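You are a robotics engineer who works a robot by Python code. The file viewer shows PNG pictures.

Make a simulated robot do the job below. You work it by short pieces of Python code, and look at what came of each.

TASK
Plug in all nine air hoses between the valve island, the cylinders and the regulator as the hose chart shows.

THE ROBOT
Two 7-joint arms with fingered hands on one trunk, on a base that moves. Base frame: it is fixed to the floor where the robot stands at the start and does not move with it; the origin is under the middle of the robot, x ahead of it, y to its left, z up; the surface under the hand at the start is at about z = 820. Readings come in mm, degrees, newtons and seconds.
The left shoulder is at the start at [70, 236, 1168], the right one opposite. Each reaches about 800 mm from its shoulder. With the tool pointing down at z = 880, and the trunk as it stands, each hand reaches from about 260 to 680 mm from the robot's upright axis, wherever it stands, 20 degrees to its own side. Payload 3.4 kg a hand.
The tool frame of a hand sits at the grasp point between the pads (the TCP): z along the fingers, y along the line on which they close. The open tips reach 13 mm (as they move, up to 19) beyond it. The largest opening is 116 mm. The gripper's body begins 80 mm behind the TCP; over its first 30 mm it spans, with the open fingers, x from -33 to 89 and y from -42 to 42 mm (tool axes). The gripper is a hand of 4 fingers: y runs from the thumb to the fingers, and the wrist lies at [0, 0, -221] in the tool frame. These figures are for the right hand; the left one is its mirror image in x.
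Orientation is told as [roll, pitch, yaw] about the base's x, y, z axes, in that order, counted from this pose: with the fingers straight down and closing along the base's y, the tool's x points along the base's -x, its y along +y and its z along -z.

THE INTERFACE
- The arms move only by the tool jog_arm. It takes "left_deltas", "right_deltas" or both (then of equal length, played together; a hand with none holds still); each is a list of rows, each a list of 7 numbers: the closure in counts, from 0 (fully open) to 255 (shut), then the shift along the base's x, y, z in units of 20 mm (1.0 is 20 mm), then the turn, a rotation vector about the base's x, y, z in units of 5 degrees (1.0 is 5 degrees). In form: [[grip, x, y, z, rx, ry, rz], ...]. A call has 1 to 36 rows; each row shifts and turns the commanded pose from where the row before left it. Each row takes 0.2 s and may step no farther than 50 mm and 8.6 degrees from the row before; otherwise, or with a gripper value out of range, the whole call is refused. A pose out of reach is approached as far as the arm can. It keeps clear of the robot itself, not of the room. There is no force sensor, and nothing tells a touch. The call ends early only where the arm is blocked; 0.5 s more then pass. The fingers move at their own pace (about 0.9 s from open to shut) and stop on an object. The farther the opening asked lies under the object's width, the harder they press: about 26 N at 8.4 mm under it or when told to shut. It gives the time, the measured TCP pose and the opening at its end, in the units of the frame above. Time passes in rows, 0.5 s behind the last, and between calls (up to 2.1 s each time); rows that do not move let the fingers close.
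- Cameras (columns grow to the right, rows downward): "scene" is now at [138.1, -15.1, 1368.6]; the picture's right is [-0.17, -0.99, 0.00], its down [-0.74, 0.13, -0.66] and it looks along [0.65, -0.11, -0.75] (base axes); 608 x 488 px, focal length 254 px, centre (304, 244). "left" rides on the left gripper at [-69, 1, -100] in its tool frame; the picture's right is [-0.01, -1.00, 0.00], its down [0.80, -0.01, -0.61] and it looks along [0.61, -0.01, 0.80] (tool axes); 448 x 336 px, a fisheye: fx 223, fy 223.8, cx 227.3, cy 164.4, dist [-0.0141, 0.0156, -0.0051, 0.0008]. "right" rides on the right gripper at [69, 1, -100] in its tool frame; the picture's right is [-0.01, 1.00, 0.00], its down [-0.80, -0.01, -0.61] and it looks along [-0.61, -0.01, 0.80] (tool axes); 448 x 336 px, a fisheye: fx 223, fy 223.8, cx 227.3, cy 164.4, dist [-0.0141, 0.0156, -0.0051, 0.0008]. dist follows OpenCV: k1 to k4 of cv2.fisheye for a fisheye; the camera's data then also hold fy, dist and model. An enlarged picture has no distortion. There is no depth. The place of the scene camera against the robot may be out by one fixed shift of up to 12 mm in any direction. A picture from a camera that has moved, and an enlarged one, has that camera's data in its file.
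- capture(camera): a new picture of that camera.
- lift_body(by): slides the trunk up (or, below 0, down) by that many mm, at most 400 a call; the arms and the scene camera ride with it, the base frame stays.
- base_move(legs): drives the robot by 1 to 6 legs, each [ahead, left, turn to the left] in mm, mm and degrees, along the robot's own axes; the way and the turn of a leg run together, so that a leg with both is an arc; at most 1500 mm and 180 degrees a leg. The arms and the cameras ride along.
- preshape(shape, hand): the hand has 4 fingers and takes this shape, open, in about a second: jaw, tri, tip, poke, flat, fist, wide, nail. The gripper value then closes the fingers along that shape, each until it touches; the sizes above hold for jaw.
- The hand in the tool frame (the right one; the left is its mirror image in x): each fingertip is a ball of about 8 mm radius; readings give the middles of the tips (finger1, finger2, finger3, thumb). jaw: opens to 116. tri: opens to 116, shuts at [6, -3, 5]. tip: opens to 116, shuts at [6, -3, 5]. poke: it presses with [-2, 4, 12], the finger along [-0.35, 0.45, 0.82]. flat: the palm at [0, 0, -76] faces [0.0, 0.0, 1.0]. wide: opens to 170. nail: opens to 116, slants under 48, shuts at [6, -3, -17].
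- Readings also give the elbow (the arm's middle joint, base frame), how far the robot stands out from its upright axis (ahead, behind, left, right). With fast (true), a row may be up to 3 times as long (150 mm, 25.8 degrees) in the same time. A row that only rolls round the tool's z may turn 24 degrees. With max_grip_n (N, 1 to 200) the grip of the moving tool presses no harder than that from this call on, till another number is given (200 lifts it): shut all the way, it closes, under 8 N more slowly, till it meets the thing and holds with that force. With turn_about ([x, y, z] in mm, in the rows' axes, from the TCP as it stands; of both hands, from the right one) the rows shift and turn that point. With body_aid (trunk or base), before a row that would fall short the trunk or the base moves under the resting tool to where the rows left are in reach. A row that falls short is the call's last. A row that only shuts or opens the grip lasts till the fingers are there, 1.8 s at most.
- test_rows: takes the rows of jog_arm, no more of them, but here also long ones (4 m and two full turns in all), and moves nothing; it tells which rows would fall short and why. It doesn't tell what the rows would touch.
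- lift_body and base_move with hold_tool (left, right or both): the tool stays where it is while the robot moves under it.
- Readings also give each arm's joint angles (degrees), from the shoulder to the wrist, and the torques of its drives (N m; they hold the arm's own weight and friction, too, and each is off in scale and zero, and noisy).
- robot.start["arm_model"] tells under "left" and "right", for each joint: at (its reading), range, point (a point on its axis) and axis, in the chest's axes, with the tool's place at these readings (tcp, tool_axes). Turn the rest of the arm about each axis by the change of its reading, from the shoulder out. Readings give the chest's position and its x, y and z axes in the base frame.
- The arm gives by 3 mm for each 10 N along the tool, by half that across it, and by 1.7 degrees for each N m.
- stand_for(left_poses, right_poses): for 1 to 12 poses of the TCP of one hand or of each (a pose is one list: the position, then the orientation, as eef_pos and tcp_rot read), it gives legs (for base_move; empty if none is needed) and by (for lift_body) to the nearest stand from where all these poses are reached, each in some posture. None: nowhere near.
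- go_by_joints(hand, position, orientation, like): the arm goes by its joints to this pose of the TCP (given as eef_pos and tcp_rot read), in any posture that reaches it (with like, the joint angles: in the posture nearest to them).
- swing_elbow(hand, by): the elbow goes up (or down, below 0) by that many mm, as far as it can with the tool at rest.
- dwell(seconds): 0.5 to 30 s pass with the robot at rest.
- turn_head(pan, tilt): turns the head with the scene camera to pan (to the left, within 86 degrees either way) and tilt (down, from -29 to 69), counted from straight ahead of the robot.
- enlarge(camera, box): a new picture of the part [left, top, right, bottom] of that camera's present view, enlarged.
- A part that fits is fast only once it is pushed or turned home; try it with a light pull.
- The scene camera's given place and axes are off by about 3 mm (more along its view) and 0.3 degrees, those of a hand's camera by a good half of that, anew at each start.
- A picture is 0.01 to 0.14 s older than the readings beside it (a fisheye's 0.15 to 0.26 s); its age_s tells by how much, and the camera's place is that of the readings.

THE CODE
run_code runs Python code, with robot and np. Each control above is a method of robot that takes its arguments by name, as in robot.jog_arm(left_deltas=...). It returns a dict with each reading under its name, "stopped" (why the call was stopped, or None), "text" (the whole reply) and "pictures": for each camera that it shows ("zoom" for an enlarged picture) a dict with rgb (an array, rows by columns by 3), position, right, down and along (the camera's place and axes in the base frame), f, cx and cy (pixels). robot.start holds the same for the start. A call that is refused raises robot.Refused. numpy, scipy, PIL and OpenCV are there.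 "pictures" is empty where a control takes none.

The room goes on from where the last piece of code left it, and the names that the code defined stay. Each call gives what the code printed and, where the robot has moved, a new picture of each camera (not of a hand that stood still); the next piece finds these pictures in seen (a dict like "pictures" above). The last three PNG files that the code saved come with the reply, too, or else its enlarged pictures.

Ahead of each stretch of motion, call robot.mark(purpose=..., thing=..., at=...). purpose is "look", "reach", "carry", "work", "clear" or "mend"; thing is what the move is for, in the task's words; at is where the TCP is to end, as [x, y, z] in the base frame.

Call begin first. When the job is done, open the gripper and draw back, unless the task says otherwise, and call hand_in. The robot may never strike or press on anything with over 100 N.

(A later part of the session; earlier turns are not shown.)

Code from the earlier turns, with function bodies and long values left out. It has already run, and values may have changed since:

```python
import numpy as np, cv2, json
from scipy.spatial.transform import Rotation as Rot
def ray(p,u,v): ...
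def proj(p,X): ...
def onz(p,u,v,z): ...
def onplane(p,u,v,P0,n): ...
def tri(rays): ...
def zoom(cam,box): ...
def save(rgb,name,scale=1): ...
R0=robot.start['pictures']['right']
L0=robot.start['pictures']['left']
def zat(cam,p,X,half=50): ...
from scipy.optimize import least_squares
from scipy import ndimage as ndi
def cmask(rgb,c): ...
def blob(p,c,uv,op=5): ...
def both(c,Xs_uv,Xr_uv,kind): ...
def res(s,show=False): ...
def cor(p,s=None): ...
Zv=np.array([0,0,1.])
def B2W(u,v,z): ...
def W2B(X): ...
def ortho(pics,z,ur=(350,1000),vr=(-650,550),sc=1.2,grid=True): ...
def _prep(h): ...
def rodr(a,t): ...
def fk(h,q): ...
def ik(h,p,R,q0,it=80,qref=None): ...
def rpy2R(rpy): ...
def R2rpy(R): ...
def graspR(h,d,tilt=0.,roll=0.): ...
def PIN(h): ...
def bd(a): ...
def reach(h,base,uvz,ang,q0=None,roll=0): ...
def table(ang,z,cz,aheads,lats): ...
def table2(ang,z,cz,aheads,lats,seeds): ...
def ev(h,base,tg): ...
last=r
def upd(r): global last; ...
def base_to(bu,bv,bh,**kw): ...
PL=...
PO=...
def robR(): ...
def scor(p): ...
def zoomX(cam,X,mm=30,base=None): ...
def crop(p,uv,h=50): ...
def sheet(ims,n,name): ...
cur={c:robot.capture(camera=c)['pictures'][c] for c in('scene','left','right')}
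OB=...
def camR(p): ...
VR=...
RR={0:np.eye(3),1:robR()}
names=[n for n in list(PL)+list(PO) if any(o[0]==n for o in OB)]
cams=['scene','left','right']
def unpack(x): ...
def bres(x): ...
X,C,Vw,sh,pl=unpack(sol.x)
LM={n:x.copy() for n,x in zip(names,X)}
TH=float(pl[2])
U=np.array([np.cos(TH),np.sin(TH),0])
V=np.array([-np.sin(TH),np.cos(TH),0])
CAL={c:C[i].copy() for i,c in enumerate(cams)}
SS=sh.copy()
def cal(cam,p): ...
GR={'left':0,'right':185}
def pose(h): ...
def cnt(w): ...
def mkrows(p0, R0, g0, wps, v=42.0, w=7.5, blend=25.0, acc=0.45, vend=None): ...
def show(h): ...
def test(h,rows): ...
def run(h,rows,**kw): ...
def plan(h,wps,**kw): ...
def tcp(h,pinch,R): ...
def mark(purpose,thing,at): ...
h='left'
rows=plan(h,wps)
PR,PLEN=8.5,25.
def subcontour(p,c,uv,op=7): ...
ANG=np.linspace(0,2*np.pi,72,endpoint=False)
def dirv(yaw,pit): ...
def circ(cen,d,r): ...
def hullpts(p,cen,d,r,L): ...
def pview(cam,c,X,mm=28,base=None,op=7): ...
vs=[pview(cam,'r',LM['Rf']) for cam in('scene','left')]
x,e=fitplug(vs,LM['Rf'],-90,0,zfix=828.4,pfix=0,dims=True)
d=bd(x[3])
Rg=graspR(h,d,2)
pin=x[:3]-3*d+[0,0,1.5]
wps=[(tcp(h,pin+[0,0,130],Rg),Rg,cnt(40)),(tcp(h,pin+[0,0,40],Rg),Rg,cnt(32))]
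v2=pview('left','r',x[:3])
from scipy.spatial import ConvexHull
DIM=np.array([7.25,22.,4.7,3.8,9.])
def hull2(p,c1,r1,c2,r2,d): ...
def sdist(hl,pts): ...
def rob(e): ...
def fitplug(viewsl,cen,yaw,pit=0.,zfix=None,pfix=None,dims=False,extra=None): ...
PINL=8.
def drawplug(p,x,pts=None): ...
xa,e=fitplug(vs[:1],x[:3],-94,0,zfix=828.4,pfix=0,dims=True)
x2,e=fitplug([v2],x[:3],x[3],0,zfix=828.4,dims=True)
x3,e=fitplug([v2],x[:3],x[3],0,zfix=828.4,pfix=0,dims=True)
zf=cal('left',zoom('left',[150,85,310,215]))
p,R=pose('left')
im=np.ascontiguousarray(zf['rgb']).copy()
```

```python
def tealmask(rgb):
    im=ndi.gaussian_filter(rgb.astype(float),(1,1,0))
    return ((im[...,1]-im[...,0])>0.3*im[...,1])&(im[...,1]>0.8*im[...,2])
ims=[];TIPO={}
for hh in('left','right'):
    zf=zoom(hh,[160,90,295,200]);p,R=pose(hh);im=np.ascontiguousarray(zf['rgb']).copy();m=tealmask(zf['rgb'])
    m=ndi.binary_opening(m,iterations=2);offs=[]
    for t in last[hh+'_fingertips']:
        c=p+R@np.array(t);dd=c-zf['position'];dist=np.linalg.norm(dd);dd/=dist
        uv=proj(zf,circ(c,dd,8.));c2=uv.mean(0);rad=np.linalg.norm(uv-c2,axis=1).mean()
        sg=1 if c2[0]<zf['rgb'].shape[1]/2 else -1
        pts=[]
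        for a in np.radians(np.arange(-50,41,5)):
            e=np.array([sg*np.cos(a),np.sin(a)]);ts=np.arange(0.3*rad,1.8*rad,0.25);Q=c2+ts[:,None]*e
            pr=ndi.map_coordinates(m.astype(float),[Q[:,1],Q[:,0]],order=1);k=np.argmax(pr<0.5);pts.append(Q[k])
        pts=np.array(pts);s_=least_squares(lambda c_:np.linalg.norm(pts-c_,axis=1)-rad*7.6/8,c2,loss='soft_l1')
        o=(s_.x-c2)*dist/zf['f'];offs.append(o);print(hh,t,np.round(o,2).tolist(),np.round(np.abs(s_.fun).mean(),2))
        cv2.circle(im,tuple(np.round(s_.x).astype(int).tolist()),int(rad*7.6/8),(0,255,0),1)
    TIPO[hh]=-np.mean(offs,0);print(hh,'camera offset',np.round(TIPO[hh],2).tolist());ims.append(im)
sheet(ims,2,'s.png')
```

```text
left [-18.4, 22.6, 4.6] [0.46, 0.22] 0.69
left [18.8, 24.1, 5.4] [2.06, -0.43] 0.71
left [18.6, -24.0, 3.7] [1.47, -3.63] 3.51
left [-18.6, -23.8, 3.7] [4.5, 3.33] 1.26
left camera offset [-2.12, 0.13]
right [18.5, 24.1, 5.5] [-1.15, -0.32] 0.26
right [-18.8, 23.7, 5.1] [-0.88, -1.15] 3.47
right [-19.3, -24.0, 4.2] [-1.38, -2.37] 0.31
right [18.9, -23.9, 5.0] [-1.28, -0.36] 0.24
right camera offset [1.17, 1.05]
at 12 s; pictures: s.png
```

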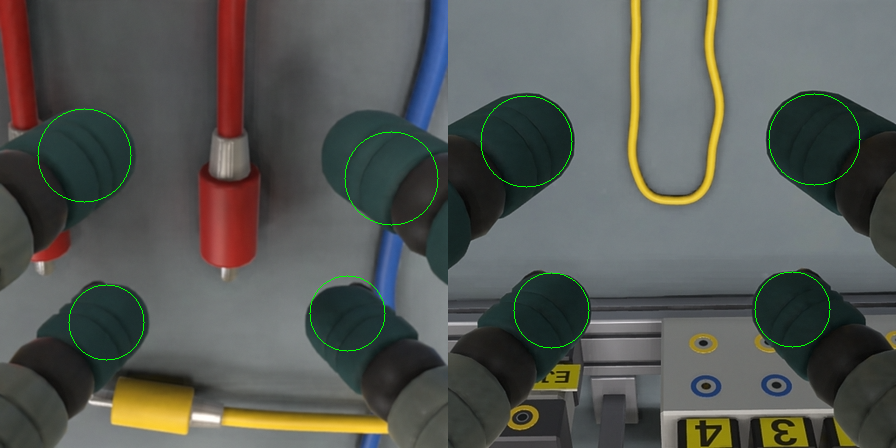

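```python
DIM=np.array([7.25,23.5,4.85,3.8,9.])
base2=robot.capture(camera='left')['pictures']['left']
for n,c in [('Rf','r'),('B2n','b'),('B2f','b')]:
    z=zoomX('left',LM[n],28,base2);pts,ok=subcontour(z,c,proj(z,LM[n]))
    xx,e=fitplug([(z,pts[ok])],LM[n],-90,0,pfix=0);print(n,W2B(xx[:3]),xx[3:],e)
    dd=xx[:3]-z['position'];OB.append((n,'left',2,(np.array(z['position']),dd/np.linalg.norm(dd))))
VR[('left',2)]=camR(base2);views=list(VR)
CP=np.array([[0,0,0,0,0,0],[-1.1,0.2,0,0,0,0],[1.2,0.8,0,0,0,0]]);CS=np.array([[3]*3+[.3]*3,[.3,.6,1.7]+[.17]*3,[.3,.6,1.7]+[.17]*3])
def bres(x):
    X,C,Vw,sh,pl=unpack(x);out=[]
    for n,cam,st,(o,d) in OB:
        Rc=VR[(cam,st)];c=C[cams.index(cam)];w=Vw[views.index((cam,st))]
        o2=o+Rc@c[:3]+w[:3]+(RR[st]@sh if cam=='scene' else 0)
        d2=d+np.cross(np.radians(Rc@c[3:]+w[3:]),d)
        e=X[names.index(n)]-o2
        out+=list(np.cross(e,d2)/(0.4 if n in PL else 0.2))
    out+=list(((C-CP)/CS).ravel())+list((Vw/np.array([.5]*3+[.07]*3)).ravel())+list(sh/8)
    un=np.array([np.cos(pl[2]),np.sin(pl[2]),0])
    for i,n in enumerate(names):
        if n in PL: out.append((X[i,2]-pl[0])/0.4)
        else: out.append((X[i]@un-pl[1])/0.3)
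    return np.array(out)
sol=least_squares(bres,np.r_[X.ravel(),CP.ravel(),np.zeros(6*len(views)),SS,828,820,TH],loss='soft_l1')
X,C,Vw,sh,pl=unpack(sol.x)
print('cost',sol.cost);print(np.round(C,2).tolist());print(np.round(Vw,2).tolist());print(sh,pl[:2],np.degrees(pl[2]))
for n,x in zip(names,X): print(n,W2B(x),end='; ')
save(np.zeros((8,8,3)),'s.png')
```

```text
Rf [463.  -88.8 827. ] [-94.   0.] 0.029
B2n [528.8 -40.3 828.6] [-88.   -0.2] 0.09
B2f [604.5 -30.3 825.6] [-82.6  -0.6] 0.074
cost 35.72179892093936
[[0.02, 1.11, 0.08, -0.38, -0.27, -0.25], [-1.03, 0.21, -2.42, 0.11, -0.03, -0.03], [1.24, 0.34, -1.25, 0.09, 0.22, -0.15]]
[[0.0, 0.38, 0.58, 0.04, 0.03, 0.03], [-0.03, 0.21, 0.05, -0.02, 0.02, 0.01], [-0.1, -0.34, -0.67, -0.03, -0.01, -0.01], [0.2, -0.02, -0.2, 0.01, -0.04, -0.01], [-0.27, -0.02, -0.14, 0.02, -0.02, 0.02], [0.19, -0.19, 0.36, -0.02, -0.01, 0.01]]
[-4.1  1.  -7.7] [827.1 821.4] -15.099707220833935
Y1f [458.7 471.4 827. ]; Y1n [410.9 475.6 827. ]; Y2f [539.7 395.7 827.1]; Y2n [489.5 392.2 827. ]; Y3l [ 434.1 -159.   827.7]; Y3r [ 433.8 -224.7  827.1]; Y4f [ 532.5 -366.1  827. ]; Y4n [ 484.4 -366.9  827. ]; Rf [462.2 -89.2 826.8]; Rn [414.1 -84.1 826.9]; B1f [563.9 297.8 827. ]; B1n [518.8 295.9 827.6]; B2f [604.9 -29.  826.8]; B2n [529.6 -39.7 827.5]; B3f [ 542.6 -264.1  827.1]; B3n [ 503.  -263.7  827.2]; REG [821.3 374.5 876.6]; LIFTb [821.3 248.6 874.5]; LIFTy [821.3 248.6 949.3]; STOPb [821.4 127.6 874.4]; STOPy [821.4 127.6 949.1]; AIR [821.4  11.7 878.3]; V1y [821.4 -38.8 878.2]; V2y [821.5 -87.3 877.9]; V3y [ 821.5 -135.8  877.8]; V4y [ 821.6 -184.3  877.7]; V1b [821.5 -38.8 922.6]; V2b [821.5 -87.2 922.4]; V3b [ 821.5 -135.7  922.3]; V4b [ 821.6 -184.3  922.2]; EJECTb [ 821.6 -306.7  873.5]; EJECTy [ 821.6 -306.6  948.5];
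at 12 s; pictures: s.png
```

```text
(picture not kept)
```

```python
LM={n:x.copy() for n,x in zip(names,X)};CAL={c:C[i].copy() for i,c in enumerate(cams)};SS=sh.copy()
ZP=827.2
v2=pview('left','r',LM['Rf']);x,e=fitplug([v2],LM['Rf'],-94,0,zfix=ZP,pfix=0);print(W2B(x[:3]),x[3:],e)
xf,e=fitplug([v2],LM['Rf'],-94,0);print('free',W2B(xf[:3]),xf[3:],e)
h='left';d=bd(x[3]);Rg=graspR(h,d,1);pin=x[:3]-3.7*d;pin[2]=829
rows=plan(h,[(tcp(h,pin+[0,0,15],Rg),Rg,cnt(30)),(tcp(h,pin,Rg),Rg,cnt(28))],v=18,blend=8)
print('aim',W2B(pin));run(h,rows)
v3=pview('left','r',x[:3],22);x3,e=fitplug([v3],x[:3],x[3],0);print(W2B(x3[:3]),x3[3:],e)
x4,e=fitplug([v2,v3],x[:3],x[3],0,dims=True);print(W2B(x4[:3]),np.round(x4[3:],2).tolist(),e)
sheet([drawplug(v3[0],x3,v3[1])],1,'s.png')
```

```text
[462.  -88.3 827.2] [-94.    0.7] 0.074
free [462.  -87.2 828.8] [-94.    0.1] 0.023
aim [462.2 -84.6 829. ]
left pinch [462.2 -86.3 829.6] ang -93.8 tilt 1.3 roll 0.1 w 28.7 q [108, -6, -122, 112, -84, 52, 108] el [ 527.   177.3 1238.8] t 13.1
[462.3 -89.8 829.1] [-94.    1.3] 0.049
[462.6 -80.6 839.3] [-93.96, 1.22, 6.43, 21.79, 4.7] 0.094
at 13 s; pictures: scene, left, s.png
```

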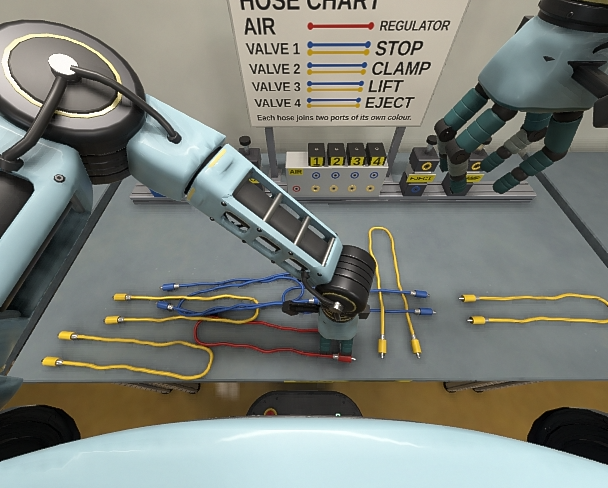

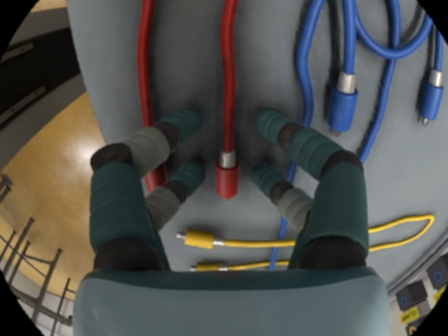

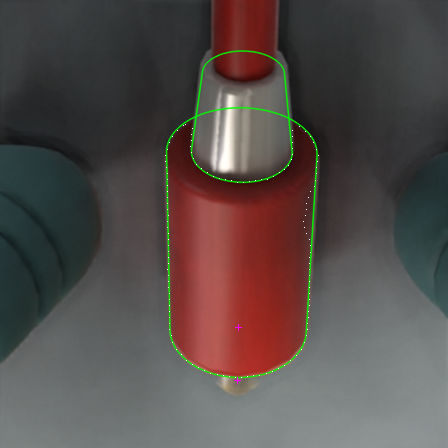

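```python
def rel(pic,pos,rot):
    R=rpy2R(rot);return R.T@(pic['position']-np.array(pos)),np.round(R.T@pic['along'],4).tolist()
print(rel(L0,robot.start['left_eef_pos'],robot.start['left_tcp_rot']))
print(rel(cur['left'],[594.9,-82.0,1200.6],[0,-0.1,-15.8]))
pc=robot.capture(camera='left');print(pc.keys())
print(rel(pc['pictures']['left'],last['left_eef_pos'],last['left_tcp_rot']))
print(rel(R0,robot.start['right_eef_pos'],robot.start['right_tcp_rot']))
print(rel(cur['right'],[475.8,-340.1,1156.9],[0.1,0.1,-15.8]))
LOG=[]
def logit(tag):
    pcs=last['pictures']
    for hh in('left',):
        if hh in pcs: print(tag,hh,last[hh+'_eef_pos'],last[hh+'_tcp_rot'],pcs[hh]['position'],rel(pcs[hh],last[hh+'_eef_pos'],last[hh+'_tcp_rot']))
print(last['pictures'].keys(),last['left_eef_pos'],pc['pictures']['left']['position'])
run(h,[[255,0,0,0,0,0,0]])
print(last['left_fingertips'],last['left_eef_pos'])
pc=robot.capture(camera='left')['pictures']['left'];print(pc['position'],rel(pc,last['left_eef_pos'],last['left_tcp_rot']))
v4=pview('left','r',x3[:3],26);x5,e=fitplug([v4],x3[:3],x3[3],0);print(W2B(x5[:3]),x5[3:],e)
sheet([drawplug(v4[0],x5,v4[1])],1,'s.png')
```

```text
(array([ -69.4,    2.7, -103.1]), [0.6072, -0.0063, 0.7945])
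(array([ -68.7,    2.2, -101.4]), [0.6083, -0.0046, 0.7937])
dict_keys(['stopped', 'text', 'taken', 'pictures'])
(array([ -70.5,   -0.3, -101.9]), [0.6067, -0.0076, 0.795])
(array([  68.4,   -0.5, -101.9]), [-0.6062, -0.0058, 0.7953])
(array([  66. ,   -1. , -102.5]), [-0.6061, -0.0058, 0.7954])
dict_keys([]) [429.8, -185.9, 834.2] [ 453.8 -117.2  934.5]
left pinch [463.  -85.8 829.4] ang -93.8 tilt 1.2 roll 0.0 w 12.4 q [108, -6, -122, 112, -84, 52, 108] el [ 527.   177.3 1238.8] t 14.0
[[-19.1, 13.0, 5.6], [19.7, 13.6, 5.9], [19.1, -14.9, 3.6], [-18.3, -16.8, 5.4]] [430.7, -185.6, 834.0]
[ 453.9 -116.9  934.7] (array([ -70.4,    0.3, -102.2]), [0.6076, -0.0063, 0.7942])
[462.5 -89.3 828.8] [-93.1   1.6] 0.051
at 15 s; pictures: scene, left, s.png
```

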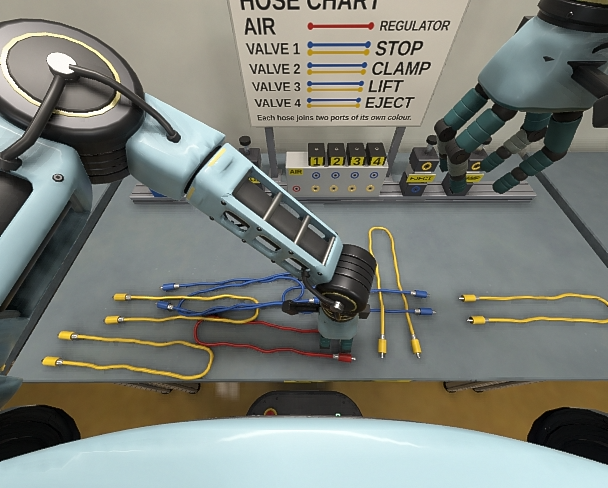

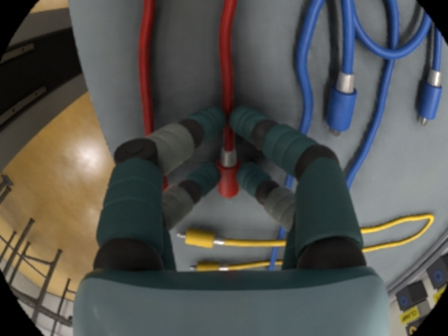

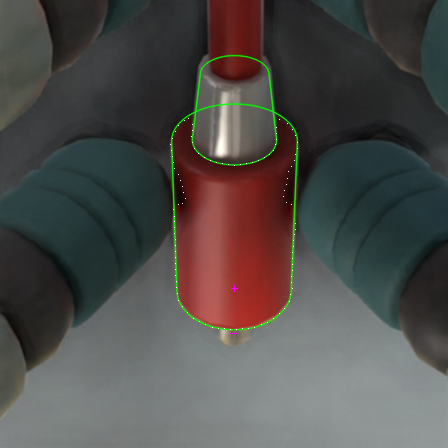

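```python
zg=zoom('left',[185,90,270,210])
p,R=pose('left');zc_=v4[0]
RCT={'left':R.T@camR(zc_)}
plug_cam=camR(zc_).T@(x5[:3]-zc_['position']);print('plug in cam',plug_cam)
plug_tool=PIN('left')+np.array([4.0,-0.6,2.1])
TCT={'left':plug_tool-RCT['left']@plug_cam};print(TCT,np.round(RCT['left'],4).tolist())
def cal(cam,p):
    q=dict(p)
    if cam in TCT:
        pp,R=pose(cam);q['position']=pp+R@TCT[cam];q['right'],q['down'],q['along']=(R@RCT[cam]).T;return q
    Rc=camR(p);c=CAL[cam]
    q['position']=np.array(p['position'])+Rc@c[:3]+(robR()@SS if cam=='scene' else 0)
    R2=Rot.from_rotvec(np.radians(Rc@c[3:])).as_matrix()@Rc
    q['right'],q['down'],q['along']=R2.T
    return q
p,R=pose(h);Ri=graspR(h,U,1.5);pin0=p+R@PIN(h)
pre=LM['AIR']-42*U+[0,0,2]
wps=[(p+[0,0,50],R,255),(tcp(h,pre-70*U+[0,0,15],Ri),Ri,255),(tcp(h,pre,Ri),Ri,255)]
rows=plan(h,wps,v=36);print(len(rows),test(h,rows)[:200])
mark('carry','red air hose, first plug to the AIR port',tcp(h,LM['AIR']-16*U,Ri))
run(h,rows);print(last['left_fingertips'])
def inhand(h,c):
    p,R=pose(h);d=R[:,0]*(1 if h=='left' else -1);c0=p+R@PIN(h)+4*d+2*R[:,2]
    v=pview(h,c,c0,26);x,e=fitplug([v],c0,np.degrees(np.arctan2(d@V,d@U)),0)
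    print('plug',W2B(x[:3]),'yaw/pit',x[3:],'in tool',R.T@(x[:3]-p)-PIN(h),'fit',e);return x,v
x6,v6=inhand(h,'r')
zp=cal('left',zoomX('left',LM['AIR']-15*U,40))
sheet([zg['rgb'],drawplug(v6[0],x6,v6[1]),drawplug(zp,x6)],3,'s.png')
```

```text
plug in cam [  0.7   8.1 144.9]
{'left': array([ -70.8,    1.1, -103.6])} [[-0.0116, 0.7978, 0.6028], [-1.0, -0.0097, -0.0064], [0.0008, -0.6028, 0.7978]]
18 every row is in reach
left fingertips at the last pose, as now bent (base frame): [[718.0, -190.0, 879.0], [753.0, -203.0, 882.0], [759.0, -181.0, 882.0], [722.0, -174.0, 879.0]]
left pinch [781.1  12.6 879.5] ang -0.2 tilt 1.4 roll 0.0 w 0.2 q [101, 0, -126, 55, -60, 68, 136] el [ 535.8  204.8 1203.1] t 19.4
[[-19.5, 8.8, 5.7], [18.6, 12.0, 4.1], [19.7, -12.1, 3.8], [-17.9, -8.2, 6.1]]
plug [786.4  13.4 875. ] yaw/pit [1.2 0.2] in tool [ 5.1 -0.9  4.6] fit 0.084
at 19 s; pictures: scene, left, s.png
```

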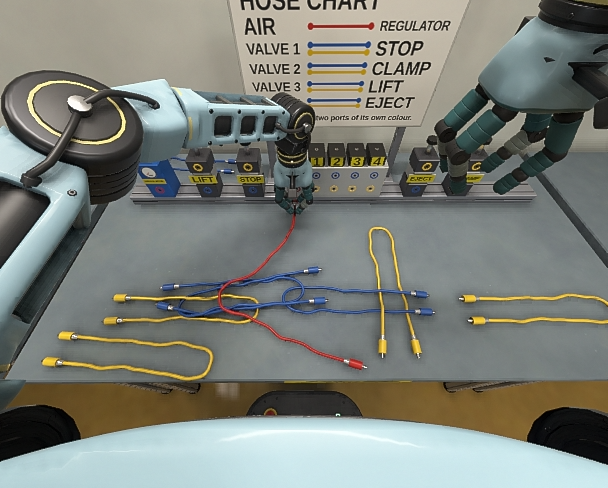

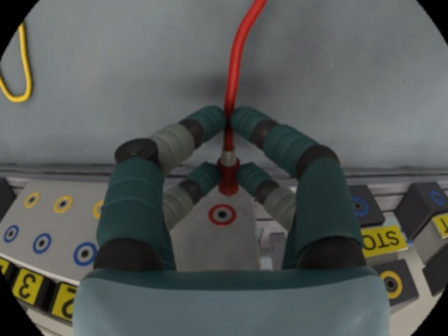

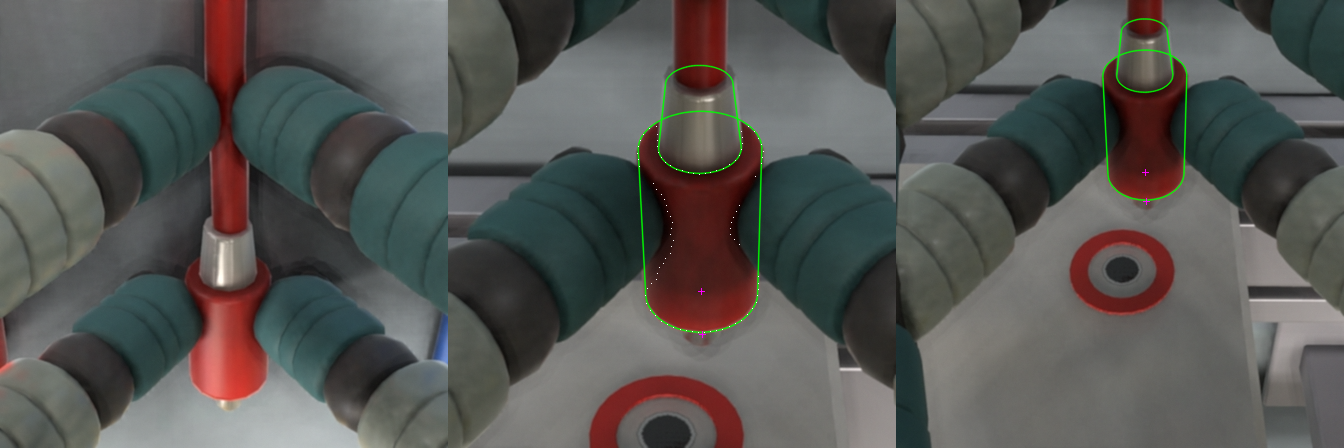

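```python
RRING=9.
def fitring(p,pts,X0,r=None,ufix=None):
    def f(x,sc):
        rr=x[3] if r is None else r
        D=np.array([ray(p,*a)[1] for a in pts]) if False else Dd
        t=((x[:3]-p['position'])@U)/(D@U);Q=p['position']+t[:,None]*D-x[:3]
        e=np.linalg.norm(Q,axis=1)-rr
        out=rob(e/sc)*sc/0.1*np.sqrt(60/len(pts))
        if ufix is not None: out=np.r_[out,(x[:3]@U-ufix)/0.05]
        return out
    Dd=np.array([ray(p,*a)[1] for a in pts]);x=np.r_[X0,RRING] if r is None else np.array(X0,float)
    for sc in(3,.5,.12): s=least_squares(f,x,args=(sc,));x=s.x
    return x,round(float(np.median(np.abs(s.fun))*0.1/np.sqrt(60/len(pts))),3)
def rview(cam,c,X,mm=20,base=None):
    z=cal(cam,zoomX(cam,X,mm,base));pts,ok=subcontour(z,c,proj(z,X),3);return z,pts[ok]
def drawring(p,x,pts,r=None):
    im=np.ascontiguousarray(p['rgb']).astype(np.uint8).copy()
    uv=proj(p,circ(x[:3],U,x[3] if len(x)>3 else RRING));cv2.polylines(im,[np.round(uv*8).astype(np.int32)],True,(0,255,0),1,cv2.LINE_AA,3)
    cv2.drawMarker(im,tuple(np.round(proj(p,x[:3])).astype(int).tolist()),(255,0,255),cv2.MARKER_CROSS,7,1);return im
UP=821.4
for n in('V2y','V3y','V4y','V3b','V4b','STOPy','EJECTy','EJECTb'):
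    v=rview('scene',PO[n][0],LM[n]);xr,e=fitring(*v,LM[n],ufix=UP);print(n,W2B(xr[:3]),round(xr[3],3),e)
va=rview('left','r',LM['AIR'],16);xa,e=fitring(*va,LM['AIR'],ufix=UP);print('AIR',W2B(xa[:3]),round(xa[3],3),e)
for n in('V2y','V3y','V2b','STOPy'):
    v=rview('left',PO[n][0],LM[n]);xr,e=fitring(*v,LM[n],ufix=UP);print('hand',n,W2B(xr[:3]),round(xr[3],3),e)
x6,v6=inhand(h,'r')
zr=zoomX('right',x6[:3],45);zs=zoomX('scene',x6[:3],45)
sheet([drawring(va[0],xa,va[1]),drawplug(v6[0],x6,v6[1]),drawplug(cal('right',zr),x6),drawplug(cal('scene',zs),x6)],2,'s.png')
```

```text
V2y [821.4 -86.7 878.5] 10.628 0.065
V3y [ 821.4 -135.2  878.4] 10.624 0.066
V4y [ 821.4 -183.7  878.3] 10.654 0.062
V3b [ 821.4 -135.2  922.9] 10.588 0.058
V4b [ 821.4 -183.7  922.9] 10.584 0.057
STOPy [821.4 128.2 949.7] 10.742 0.058
EJECTy [ 821.4 -306.1  949. ] 10.788 0.086
EJECTb [ 821.4 -306.1  874. ] 10.755 0.075
AIR [821.4   9.1 879.8] 10.78 0.038
hand V2y [821.4 -91.  879.6] 10.848 0.033
hand V3y [ 821.4 -140.2  879.7] 10.796 0.07
hand V2b [821.4 -91.1 924.7] 10.737 0.047
hand STOPy [821.4 126.8 951.4] 10.779 0.088
plug [786.3  13.4 875. ] yaw/pit [1.2 0.1] in tool [ 5.1 -0.8  4.6] fit 0.088
at 19 s; pictures: s.png
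```

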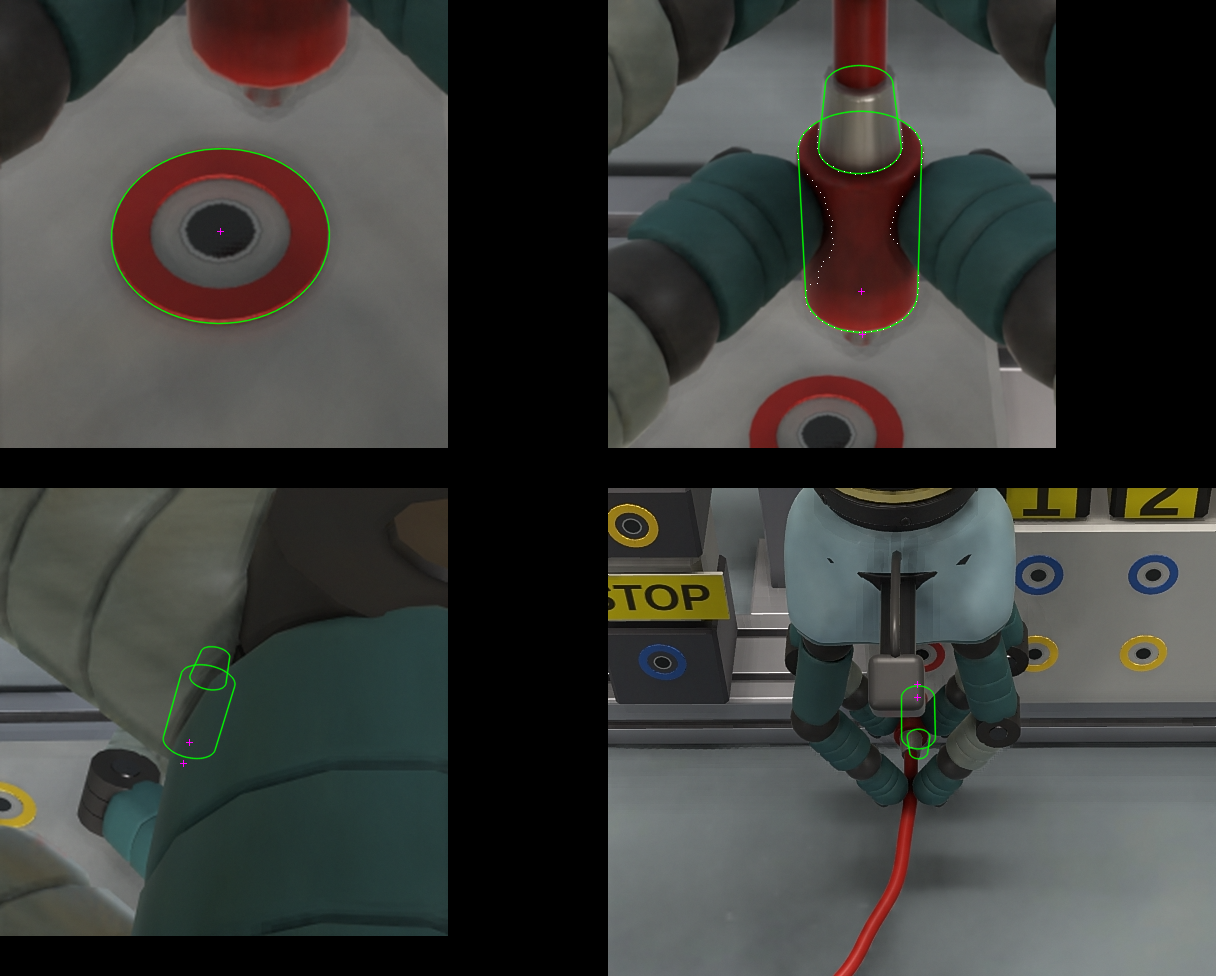

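```python
RRING=10.64
def port_now(h,c,X0,mm=16):
    v=rview(h,c,X0,mm);x,e=fitring(*v,X0,r=RRING);print('port',W2B(x),'fit',e);return x,v
def align(h,xp,port,gap,pitch_keep=0.):
    # tool pose that puts the plug's front face 'gap' before the port, square to it
    p,R=pose(h);d=dirv(xp[3],xp[4]);fr=xp[:3]+d*DIM[1]/2
    tgt=dirv(0,pitch_keep);ax=np.cross(d,tgt);Rd=Rot.from_rotvec(ax).as_matrix()
    return port-gap*U-Rd@(fr-p),Rd@R
xa,va=port_now(h,'r',LM['AIR'])
p1,R1=align(h,x6,xa,14);p2,_=align(h,x6,xa,5.5)
mark('work','red air hose into the AIR port',align(h,x6,xa,0)[0])
run(h,plan(h,[(p1,R1,255),(p2,R1,255)],v=8,blend=3))
print('aim',W2B(p2+R1@PIN(h)),last['left_fingertips'],last['left_joint torques'])
x7,v7=inhand(h,'r')
zp=cal('left',zoomX('left',xa-8*U,26))
im=drawplug(zp,x7);uv=proj(zp,circ(xa,U,RRING));cv2.polylines(im,[np.round(uv*8).astype(np.int32)],True,(0,255,255),1,cv2.LINE_AA,3)
sheet([zp['rgb'],im],2,'s.png')
```

```text
port [819.7   9.2 881.1] fit 0.038
left pinch [795.8   8.4 887.3] ang -1.3 tilt 1.2 roll -0.1 w 0.3 q [98, -4, -124, 45, -59, 71, 131] el [ 534.6  187.8 1193.2] t 20.9
aim [797.2   8.4 885.6] [[-19.5, 8.8, 5.7], [18.6, 12.0, 4.1], [19.7, -12.1, 3.8], [-17.9, -8.2, 6.1]] [15.05, 1.36, 0.94, -7.21, -0.55, -1.29, -0.13]
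plug [800.5   9.3 883. ] yaw/pit [0.4 1.4] in tool [ 4.6 -1.   4.4] fit 0.108
at 21 s; pictures: scene, left, s.png
```

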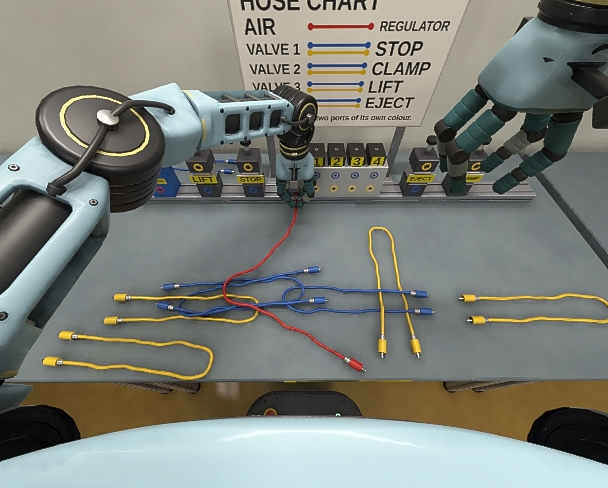

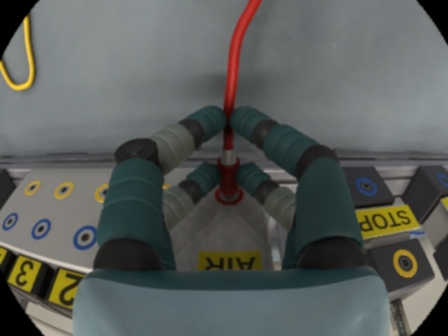

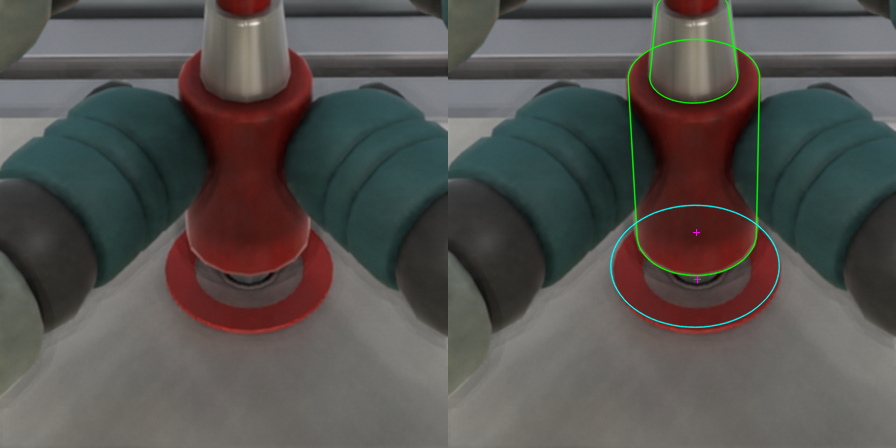

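```python
def force(h,ref):
    q=last[h+'_joint angles'];x,Rx,P,A=fk(h,q)
    J=np.vstack([np.cross(A,x-P).T/1000,A.T]);dt=np.array(last[h+'_joint torques'])-np.array(ref)
    w=np.array([1,1,1,1,2,2,2.])
    M=np.vstack([(J.T*w[:,None]),np.c_[np.zeros((3,3)),np.eye(3)*3]]);F=np.linalg.lstsq(M,np.r_[dt*w,0,0,0],rcond=None)[0]
    Fw=np.array(last['chest axes']).T@F[:3];return W2B(Fw)
def step(h,duvz,g=None,n=1,**kw):
    d=B2W(*duvz)/20/n;g=GR[h] if g is None else g
    return run(h,[[g,*map(float,d),0,0,0]]*n,**kw)
tq0=last['left_joint torques']
step(h,(7.5,0,0),n=3);print(last['left_joint torques'],force(h,tq0),last['left_fingertips'])
zp=cal('left',zoomX('left',xa-8*U,26))
x8,v8=inhand(h,'r')
im=drawplug(zp,x8);uv=proj(zp,circ(xa,U,RRING));cv2.polylines(im,[np.round(uv*8).astype(np.int32)],True,(0,255,255),1,cv2.LINE_AA,3)
sheet([zp['rgb'],im],2,'s.png')
```

```text
left pinch [801.6   7.7 886.3] ang -1.0 tilt 1.2 roll -0.1 w 0.4 q [96, -6, -124, 40, -59, 73, 128] el [ 533.1  178.6 1182.2] t 22.1
[17.17, 1.77, 0.64, -7.41, -0.93, -2.33, -0.07] [ 4.  -1.2  0.9] [[-19.5, 8.8, 5.7], [18.6, 12.0, 4.1], [19.7, -12.1, 3.8], [-17.9, -8.2, 6.1]]
plug [803.9   9.  883.4] yaw/pit [2.7 3.6] in tool [ 2.2 -1.3  2.9] fit 0.219
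at 22 s; pictures: scene, left, s.png
```

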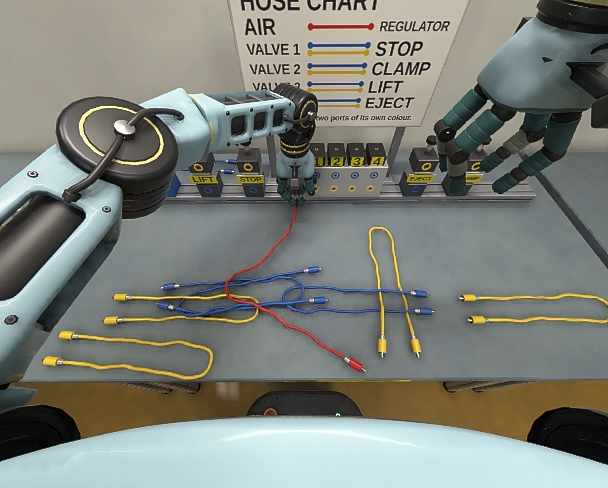

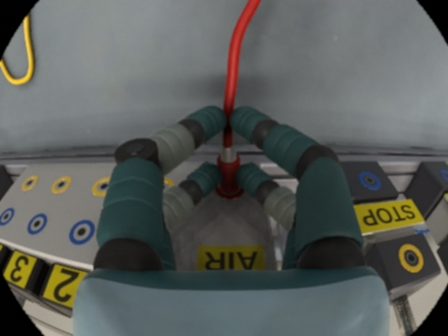

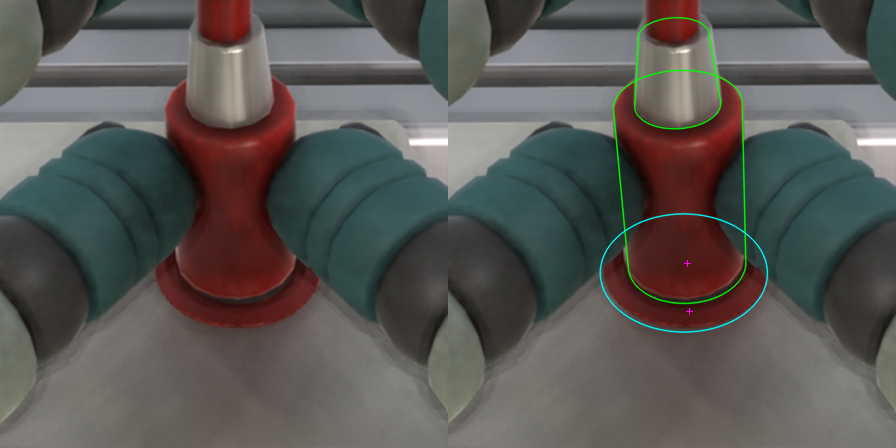

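```python
zA=zoom('left',[195,140,265,210])
step(h,(3,0,0),n=2);print(last['left_joint torques'],force(h,tq0),last['left_fingertips'])
zB=zoom('left',[195,140,265,210])
sheet([zA['rgb'],zB['rgb']],2,'s.png')
```

```text
left pinch [803.1   6.2 887.3] ang -1.3 tilt 1.1 roll -0.1 w 0.4 q [96, -6, -124, 38, -59, 74, 128] el [ 534.1  171.7 1178.6] t 22.9
[17.29, 1.6, 0.79, -8.81, -1.12, -3.02, -0.17] [ 7.7 -2.6 -0.2] [[-19.5, 8.8, 5.7], [19.7, 11.1, 3.9], [19.7, -12.1, 3.8], [-17.9, -8.2, 6.1]]
at 23 s; pictures: scene, s.png
```

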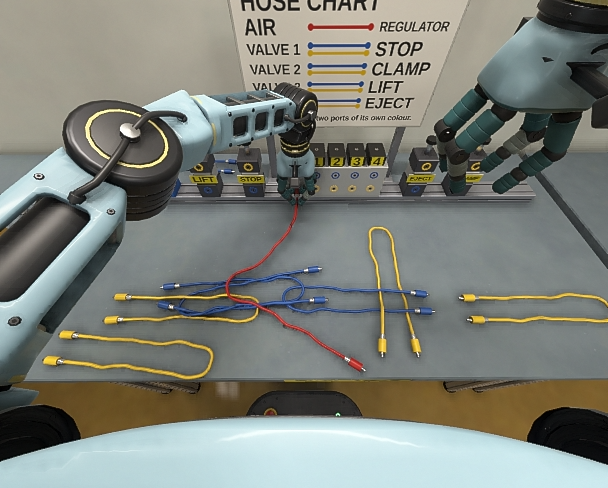

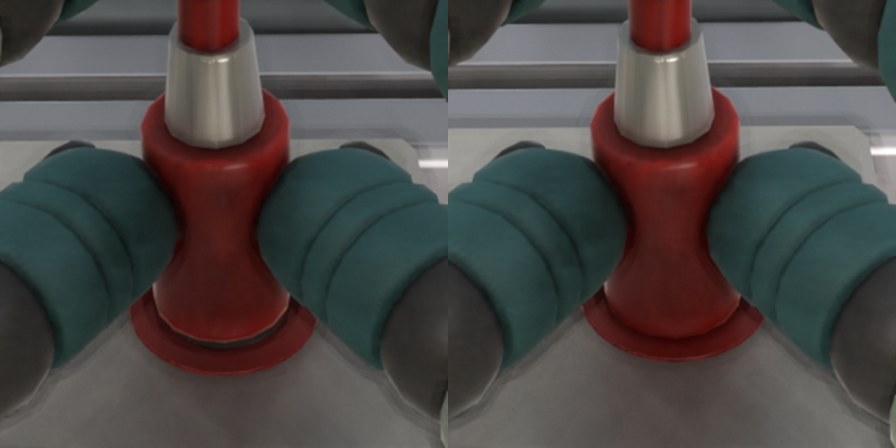

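```python
step(h,(-5,0,0),n=2);print(last['left_joint torques'],force(h,tq0),last['left_fingertips'])
zC=zoom('left',[195,140,265,210])
sheet([zB['rgb'],zC['rgb']],2,'s.png')
```

```text
left pinch [802.5   6.7 887.3] ang -1.1 tilt 1.4 roll -0.1 w 0.4 q [97, -5, -124, 41, -59, 72, 129] el [ 535.4  176.5 1184.8] t 23.8
[15.19, 1.06, 1.06, -5.05, -0.07, -0.88, -0.05] [-3.8  0.1  1.3] [[-19.5, 8.8, 5.7], [19.7, 11.1, 3.9], [19.7, -12.1, 3.8], [-17.9, -8.2, 6.1]]
at 24 s; pictures: scene, s.png
```

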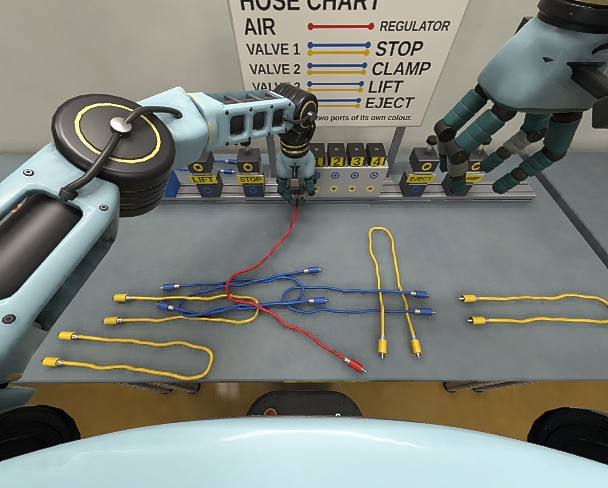

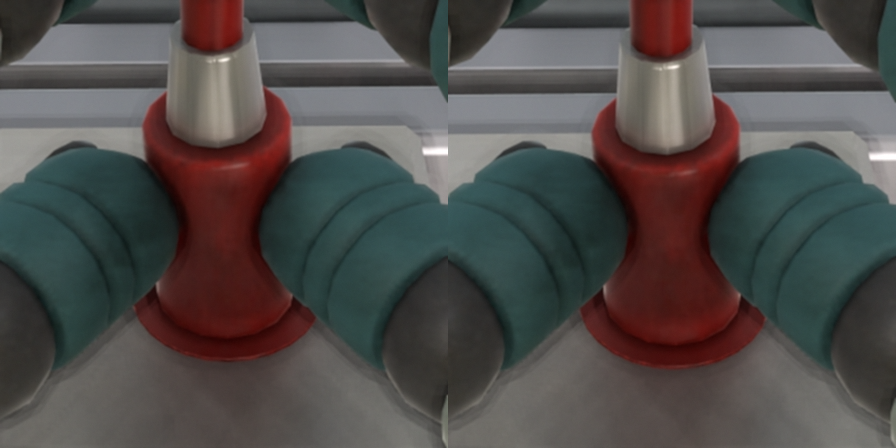

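```python
def findplug(c,uv,yaw,cam='scene',z=None):
    X0=B2W(uv[0],uv[1],z or ZP);v=pview(cam,c,X0,30)
    pc=v[1].mean(0);X0=onz(v[0],*pc,z or ZP)
    best=None
    for dy in(-25,0,25):
        x,e=fitplug([v],X0,yaw+dy,0,zfix=z or ZP,pfix=0)
        if best is None or e<best[1]:best=(x,e)
    x,e=best;print('found',W2B(x[:3]),'yaw',round(x[3],1),'fit',e);return x,v
def scene(): return robot.capture(camera='scene')['pictures']['scene']
def sceneuv(px,py,z=827.2): return W2B(onz(cal('scene',scene()),px,py,z))
def grasp_pose(h,x,up=0.,tilt=1.,roll=0.):
    d=bd(x[3]);Rg=graspR(h,d,tilt,roll);pin=x[:3]-4.0*d+[0,0,1.9+up];return tcp(h,pin,Rg),Rg
def release(h,w=27):
    p,R=pose(h);mark('clear','air hose plug',p+[0,0,40]-25*U)
    run(h,[[cnt(w),0,0,0,0,0,0]])
print(sceneuv(355,364))
xn,vn=findplug('r',sceneuv(355,364),-120)
p,R=pose(h);pg,Rg=grasp_pose(h,xn,40)
wps=[(p+[0,0,28]-22*U,R,cnt(27)),(p+[0,0,50]-90*U,R,cnt(30)),(pg+[0,0,35],Rg,cnt(32)),(pg,Rg,cnt(32))]
rows=plan(h,wps);print(len(rows),test(h,rows)[:300])
sheet([drawplug(vn[0],xn,vn[1])],1,'s.png')
```

```text
[ 403.  -101.4  827.2]
found [ 400.9 -102.   827.2] yaw -121.2 fit 0.045
22 every row is in reach
left fingertips at the last pose, as now bent (base frame): [[385.0, -166.0, 868.0], [356.0, -191.0, 870.0], [372.0, -208.0, 870.0], [396.0, -179.0, 868.0]]
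at 24 s; pictures: scene, s.png
```

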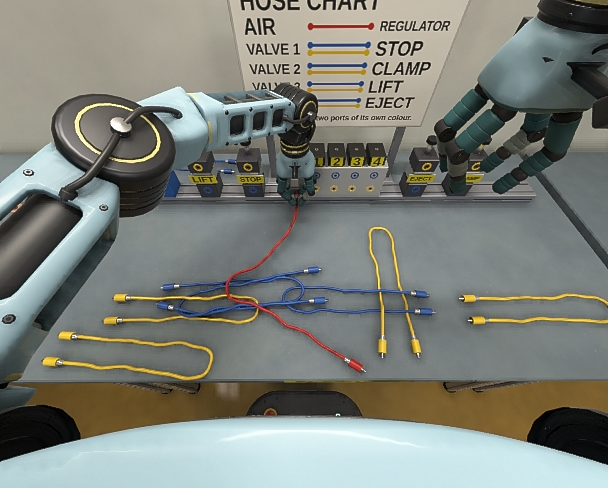

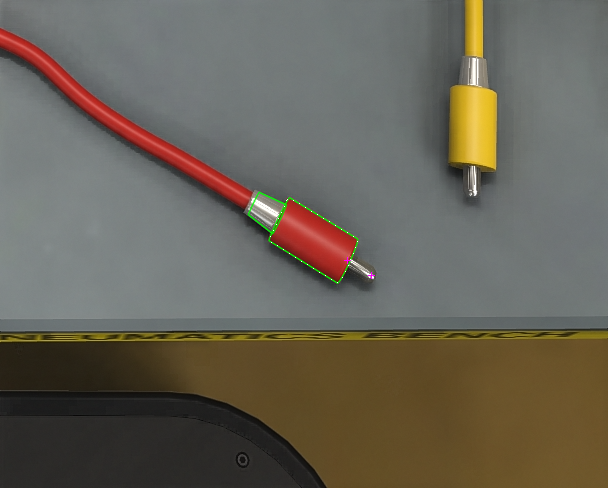

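```python
PINL=10.5
release(h);mark('reach','red air hose, second plug',grasp_pose(h,xn)[0])
p,R=pose(h)
wps=[(p+[0,0,28]-22*U,R,cnt(27)),(p+[0,0,50]-90*U,R,cnt(30)),(pg+[0,0,35],Rg,cnt(32)),(pg,Rg,cnt(32))]
run(h,plan(h,wps))
def seeplug(h,c,x):
    v=pview(h,c,x[:3],26);x2,e=fitplug([v],x[:3],x[3],0);print('hand sees',W2B(x2[:3]),x2[3:],'fit',e);return x2,v
xh,vh=seeplug(h,'r',xn)
za=zoomX('scene',LM['AIR']-15*U,30)
sheet([drawplug(vh[0],xh,vh[1]),za['rgb']],2,'s.png')
```

```text
left pinch [802.8   6.4 887. ] ang -1.1 tilt 1.4 roll -0.1 w 26.6 q [97, -5, -124, 41, -59, 72, 129] el [ 535.4  176.5 1184.8] t 24.7
left pinch [402.8 -97.2 870.3] ang -121.5 tilt 0.6 roll 0.1 w 31.1 q [111, -9, -113, 117, -81, 57, 88] el [ 514.3  163.1 1256.1] t 29.7
hand sees [ 404.1 -101.5  831.4] [-121.8   -0.3] fit 0.022
at 30 s; pictures: scene, left, s.png
```

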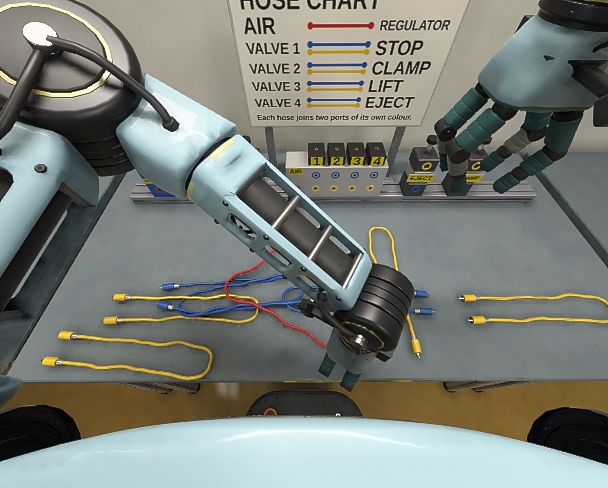

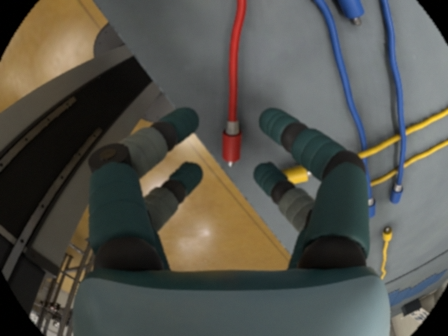

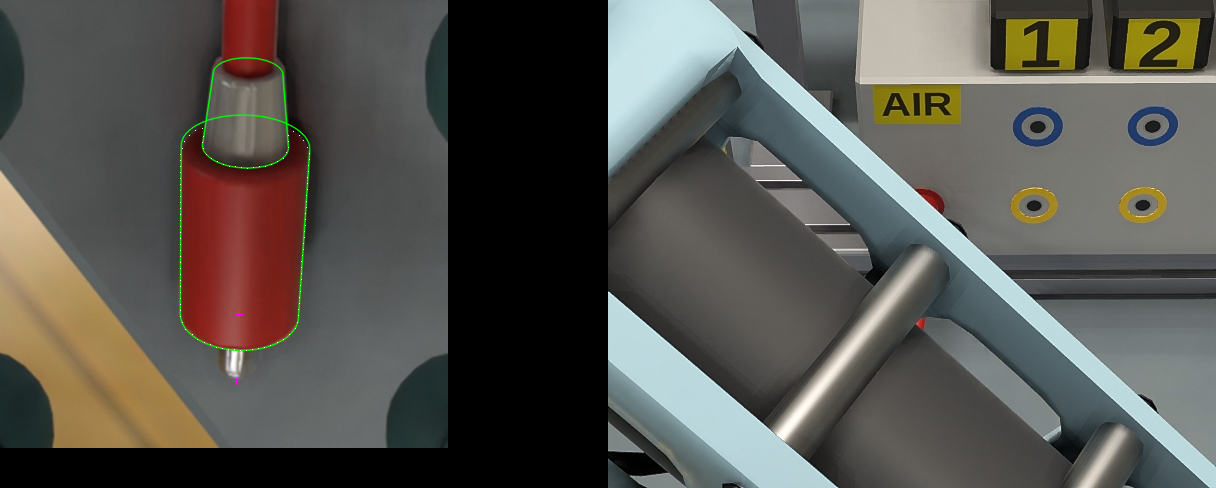

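```python
def descend(h,x,up=-0.8,w=28,tilt=1.,roll=0.):
    pg,Rg=grasp_pose(h,x,up,tilt,roll)
    run(h,plan(h,[(pg+[0,0,14],Rg,cnt(w+1)),(pg,Rg,cnt(w))],v=20,blend=8))
def close(h): run(h,[[255,0,0,0,0,0,0],[255,0,0,0,0,0,0]])
def carry(h,name,what,lift=55,via=None,over=15,back=45,v=36,go=True):
    p,R=pose(h);Ri=graspR(h,U,1.3);pre=LM[name]-back*U+[0,0,4.5]
    wps=[(p+[0,0,lift],R,255)]+(via or [])+[(tcp(h,pre-60*U+[0,0,over],Ri),Ri,255),(tcp(h,pre,Ri),Ri,255)]
    rows=plan(h,wps,v=v);t=test(h,rows)
    if not t.startswith('every row') or not go: print(len(rows),t[:600]);return False
    mark('carry',what,tcp(h,LM[name]-16*U,Ri));run(h,rows);return True
descend(h,xh);x9,v9=inhand(h,'r')
close(h);x9b,v9b=inhand(h,'r')
carry(h,'REG','red air hose, second plug to the regulator',lift=60)
xp,vp=inhand(h,'r');xa,va=port_now(h,'r',LM['REG'])
sheet([drawplug(v9b[0],x9b,v9b[1]),drawplug(vp[0],xp,vp[1]),drawring(va[0],xa,va[1])],3,'s.png')
```

```text
left pinch [405.1 -98.9 831.6] ang -122.0 tilt 1.3 roll 0.2 w 28.8 q [107, -11, -118, 115, -86, 53, 89] el [ 518.1  153.2 1232.7] t 30.9
plug [ 403.3 -103.7  828.8] yaw/pit [-121.9    0.4] in tool [ 5.  -1.   2.9] fit 0.041
left pinch [404.9 -98.8 832.1] ang -122.0 tilt 1.3 roll 0.2 w 0.2 q [107, -11, -118, 115, -86, 53, 89] el [ 520.4  149.1 1233.4] t 33.0
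plug [440.8 -16.1 929.9] yaw/pit [-200.6   -0.8] in tool [-87.   13.7 -99.8] fit 0.153
left pinch [776.9 376.5 879.4] ang 0.3 tilt 1.4 roll -0.4 w 0.2 q [100, 50, -119, 69, -76, 71, 106] el [ 462.2  421.8 1191.8] t 39.1
plug [674.5 367.4 991.3] yaw/pit [-15.5  18.2] in tool [ -99.6    7.7 -114.5] fit 0.193
port [819.8 370.9 879.6] fit 0.049
code21:34: RuntimeWarning: invalid value encountered in cast
  cv2.polylines(im,[np.round(uv[hl.vertices]*8).astype(np.int32)],True,(0,255,0),1,cv2.LINE_AA,3)
at 39 s; pictures: scene, left, s.png
```

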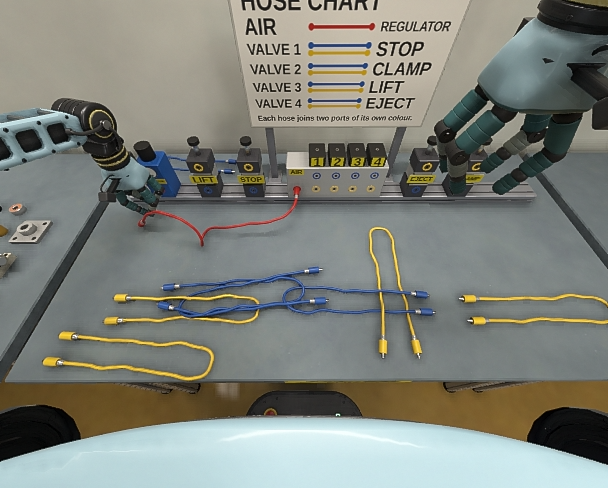

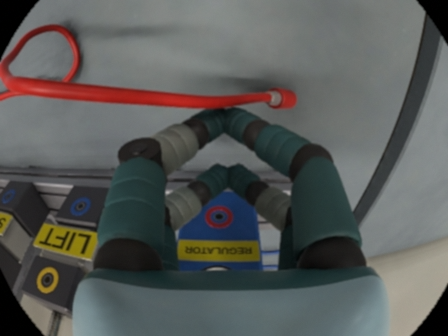

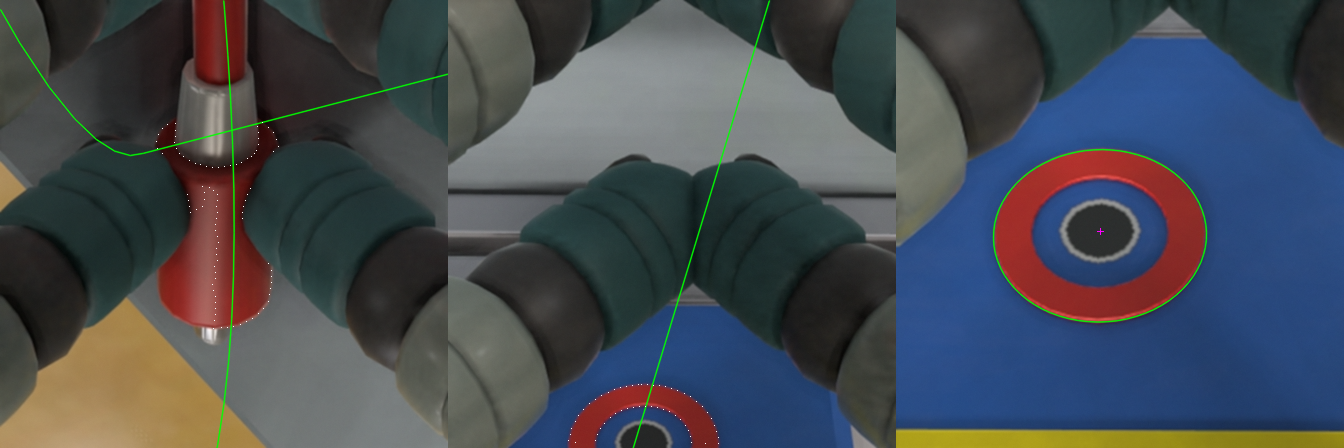

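```python
print(last['left_fingertips'])
z1=zoom('scene',[100,150,230,260]);z2=zoom('left',[170,60,320,170])
zr=zoom('right',[340,130,448,220])
sheet([z1['rgb'],z2['rgb'],zr['rgb']],3,'s.png')
```

```text
[[-19.5, 7.4, 5.6], [18.1, 5.1, 1.7], [19.5, -5.9, 1.6], [-18.1, -3.0, 4.0]]
at 39 s; pictures: s.png
```

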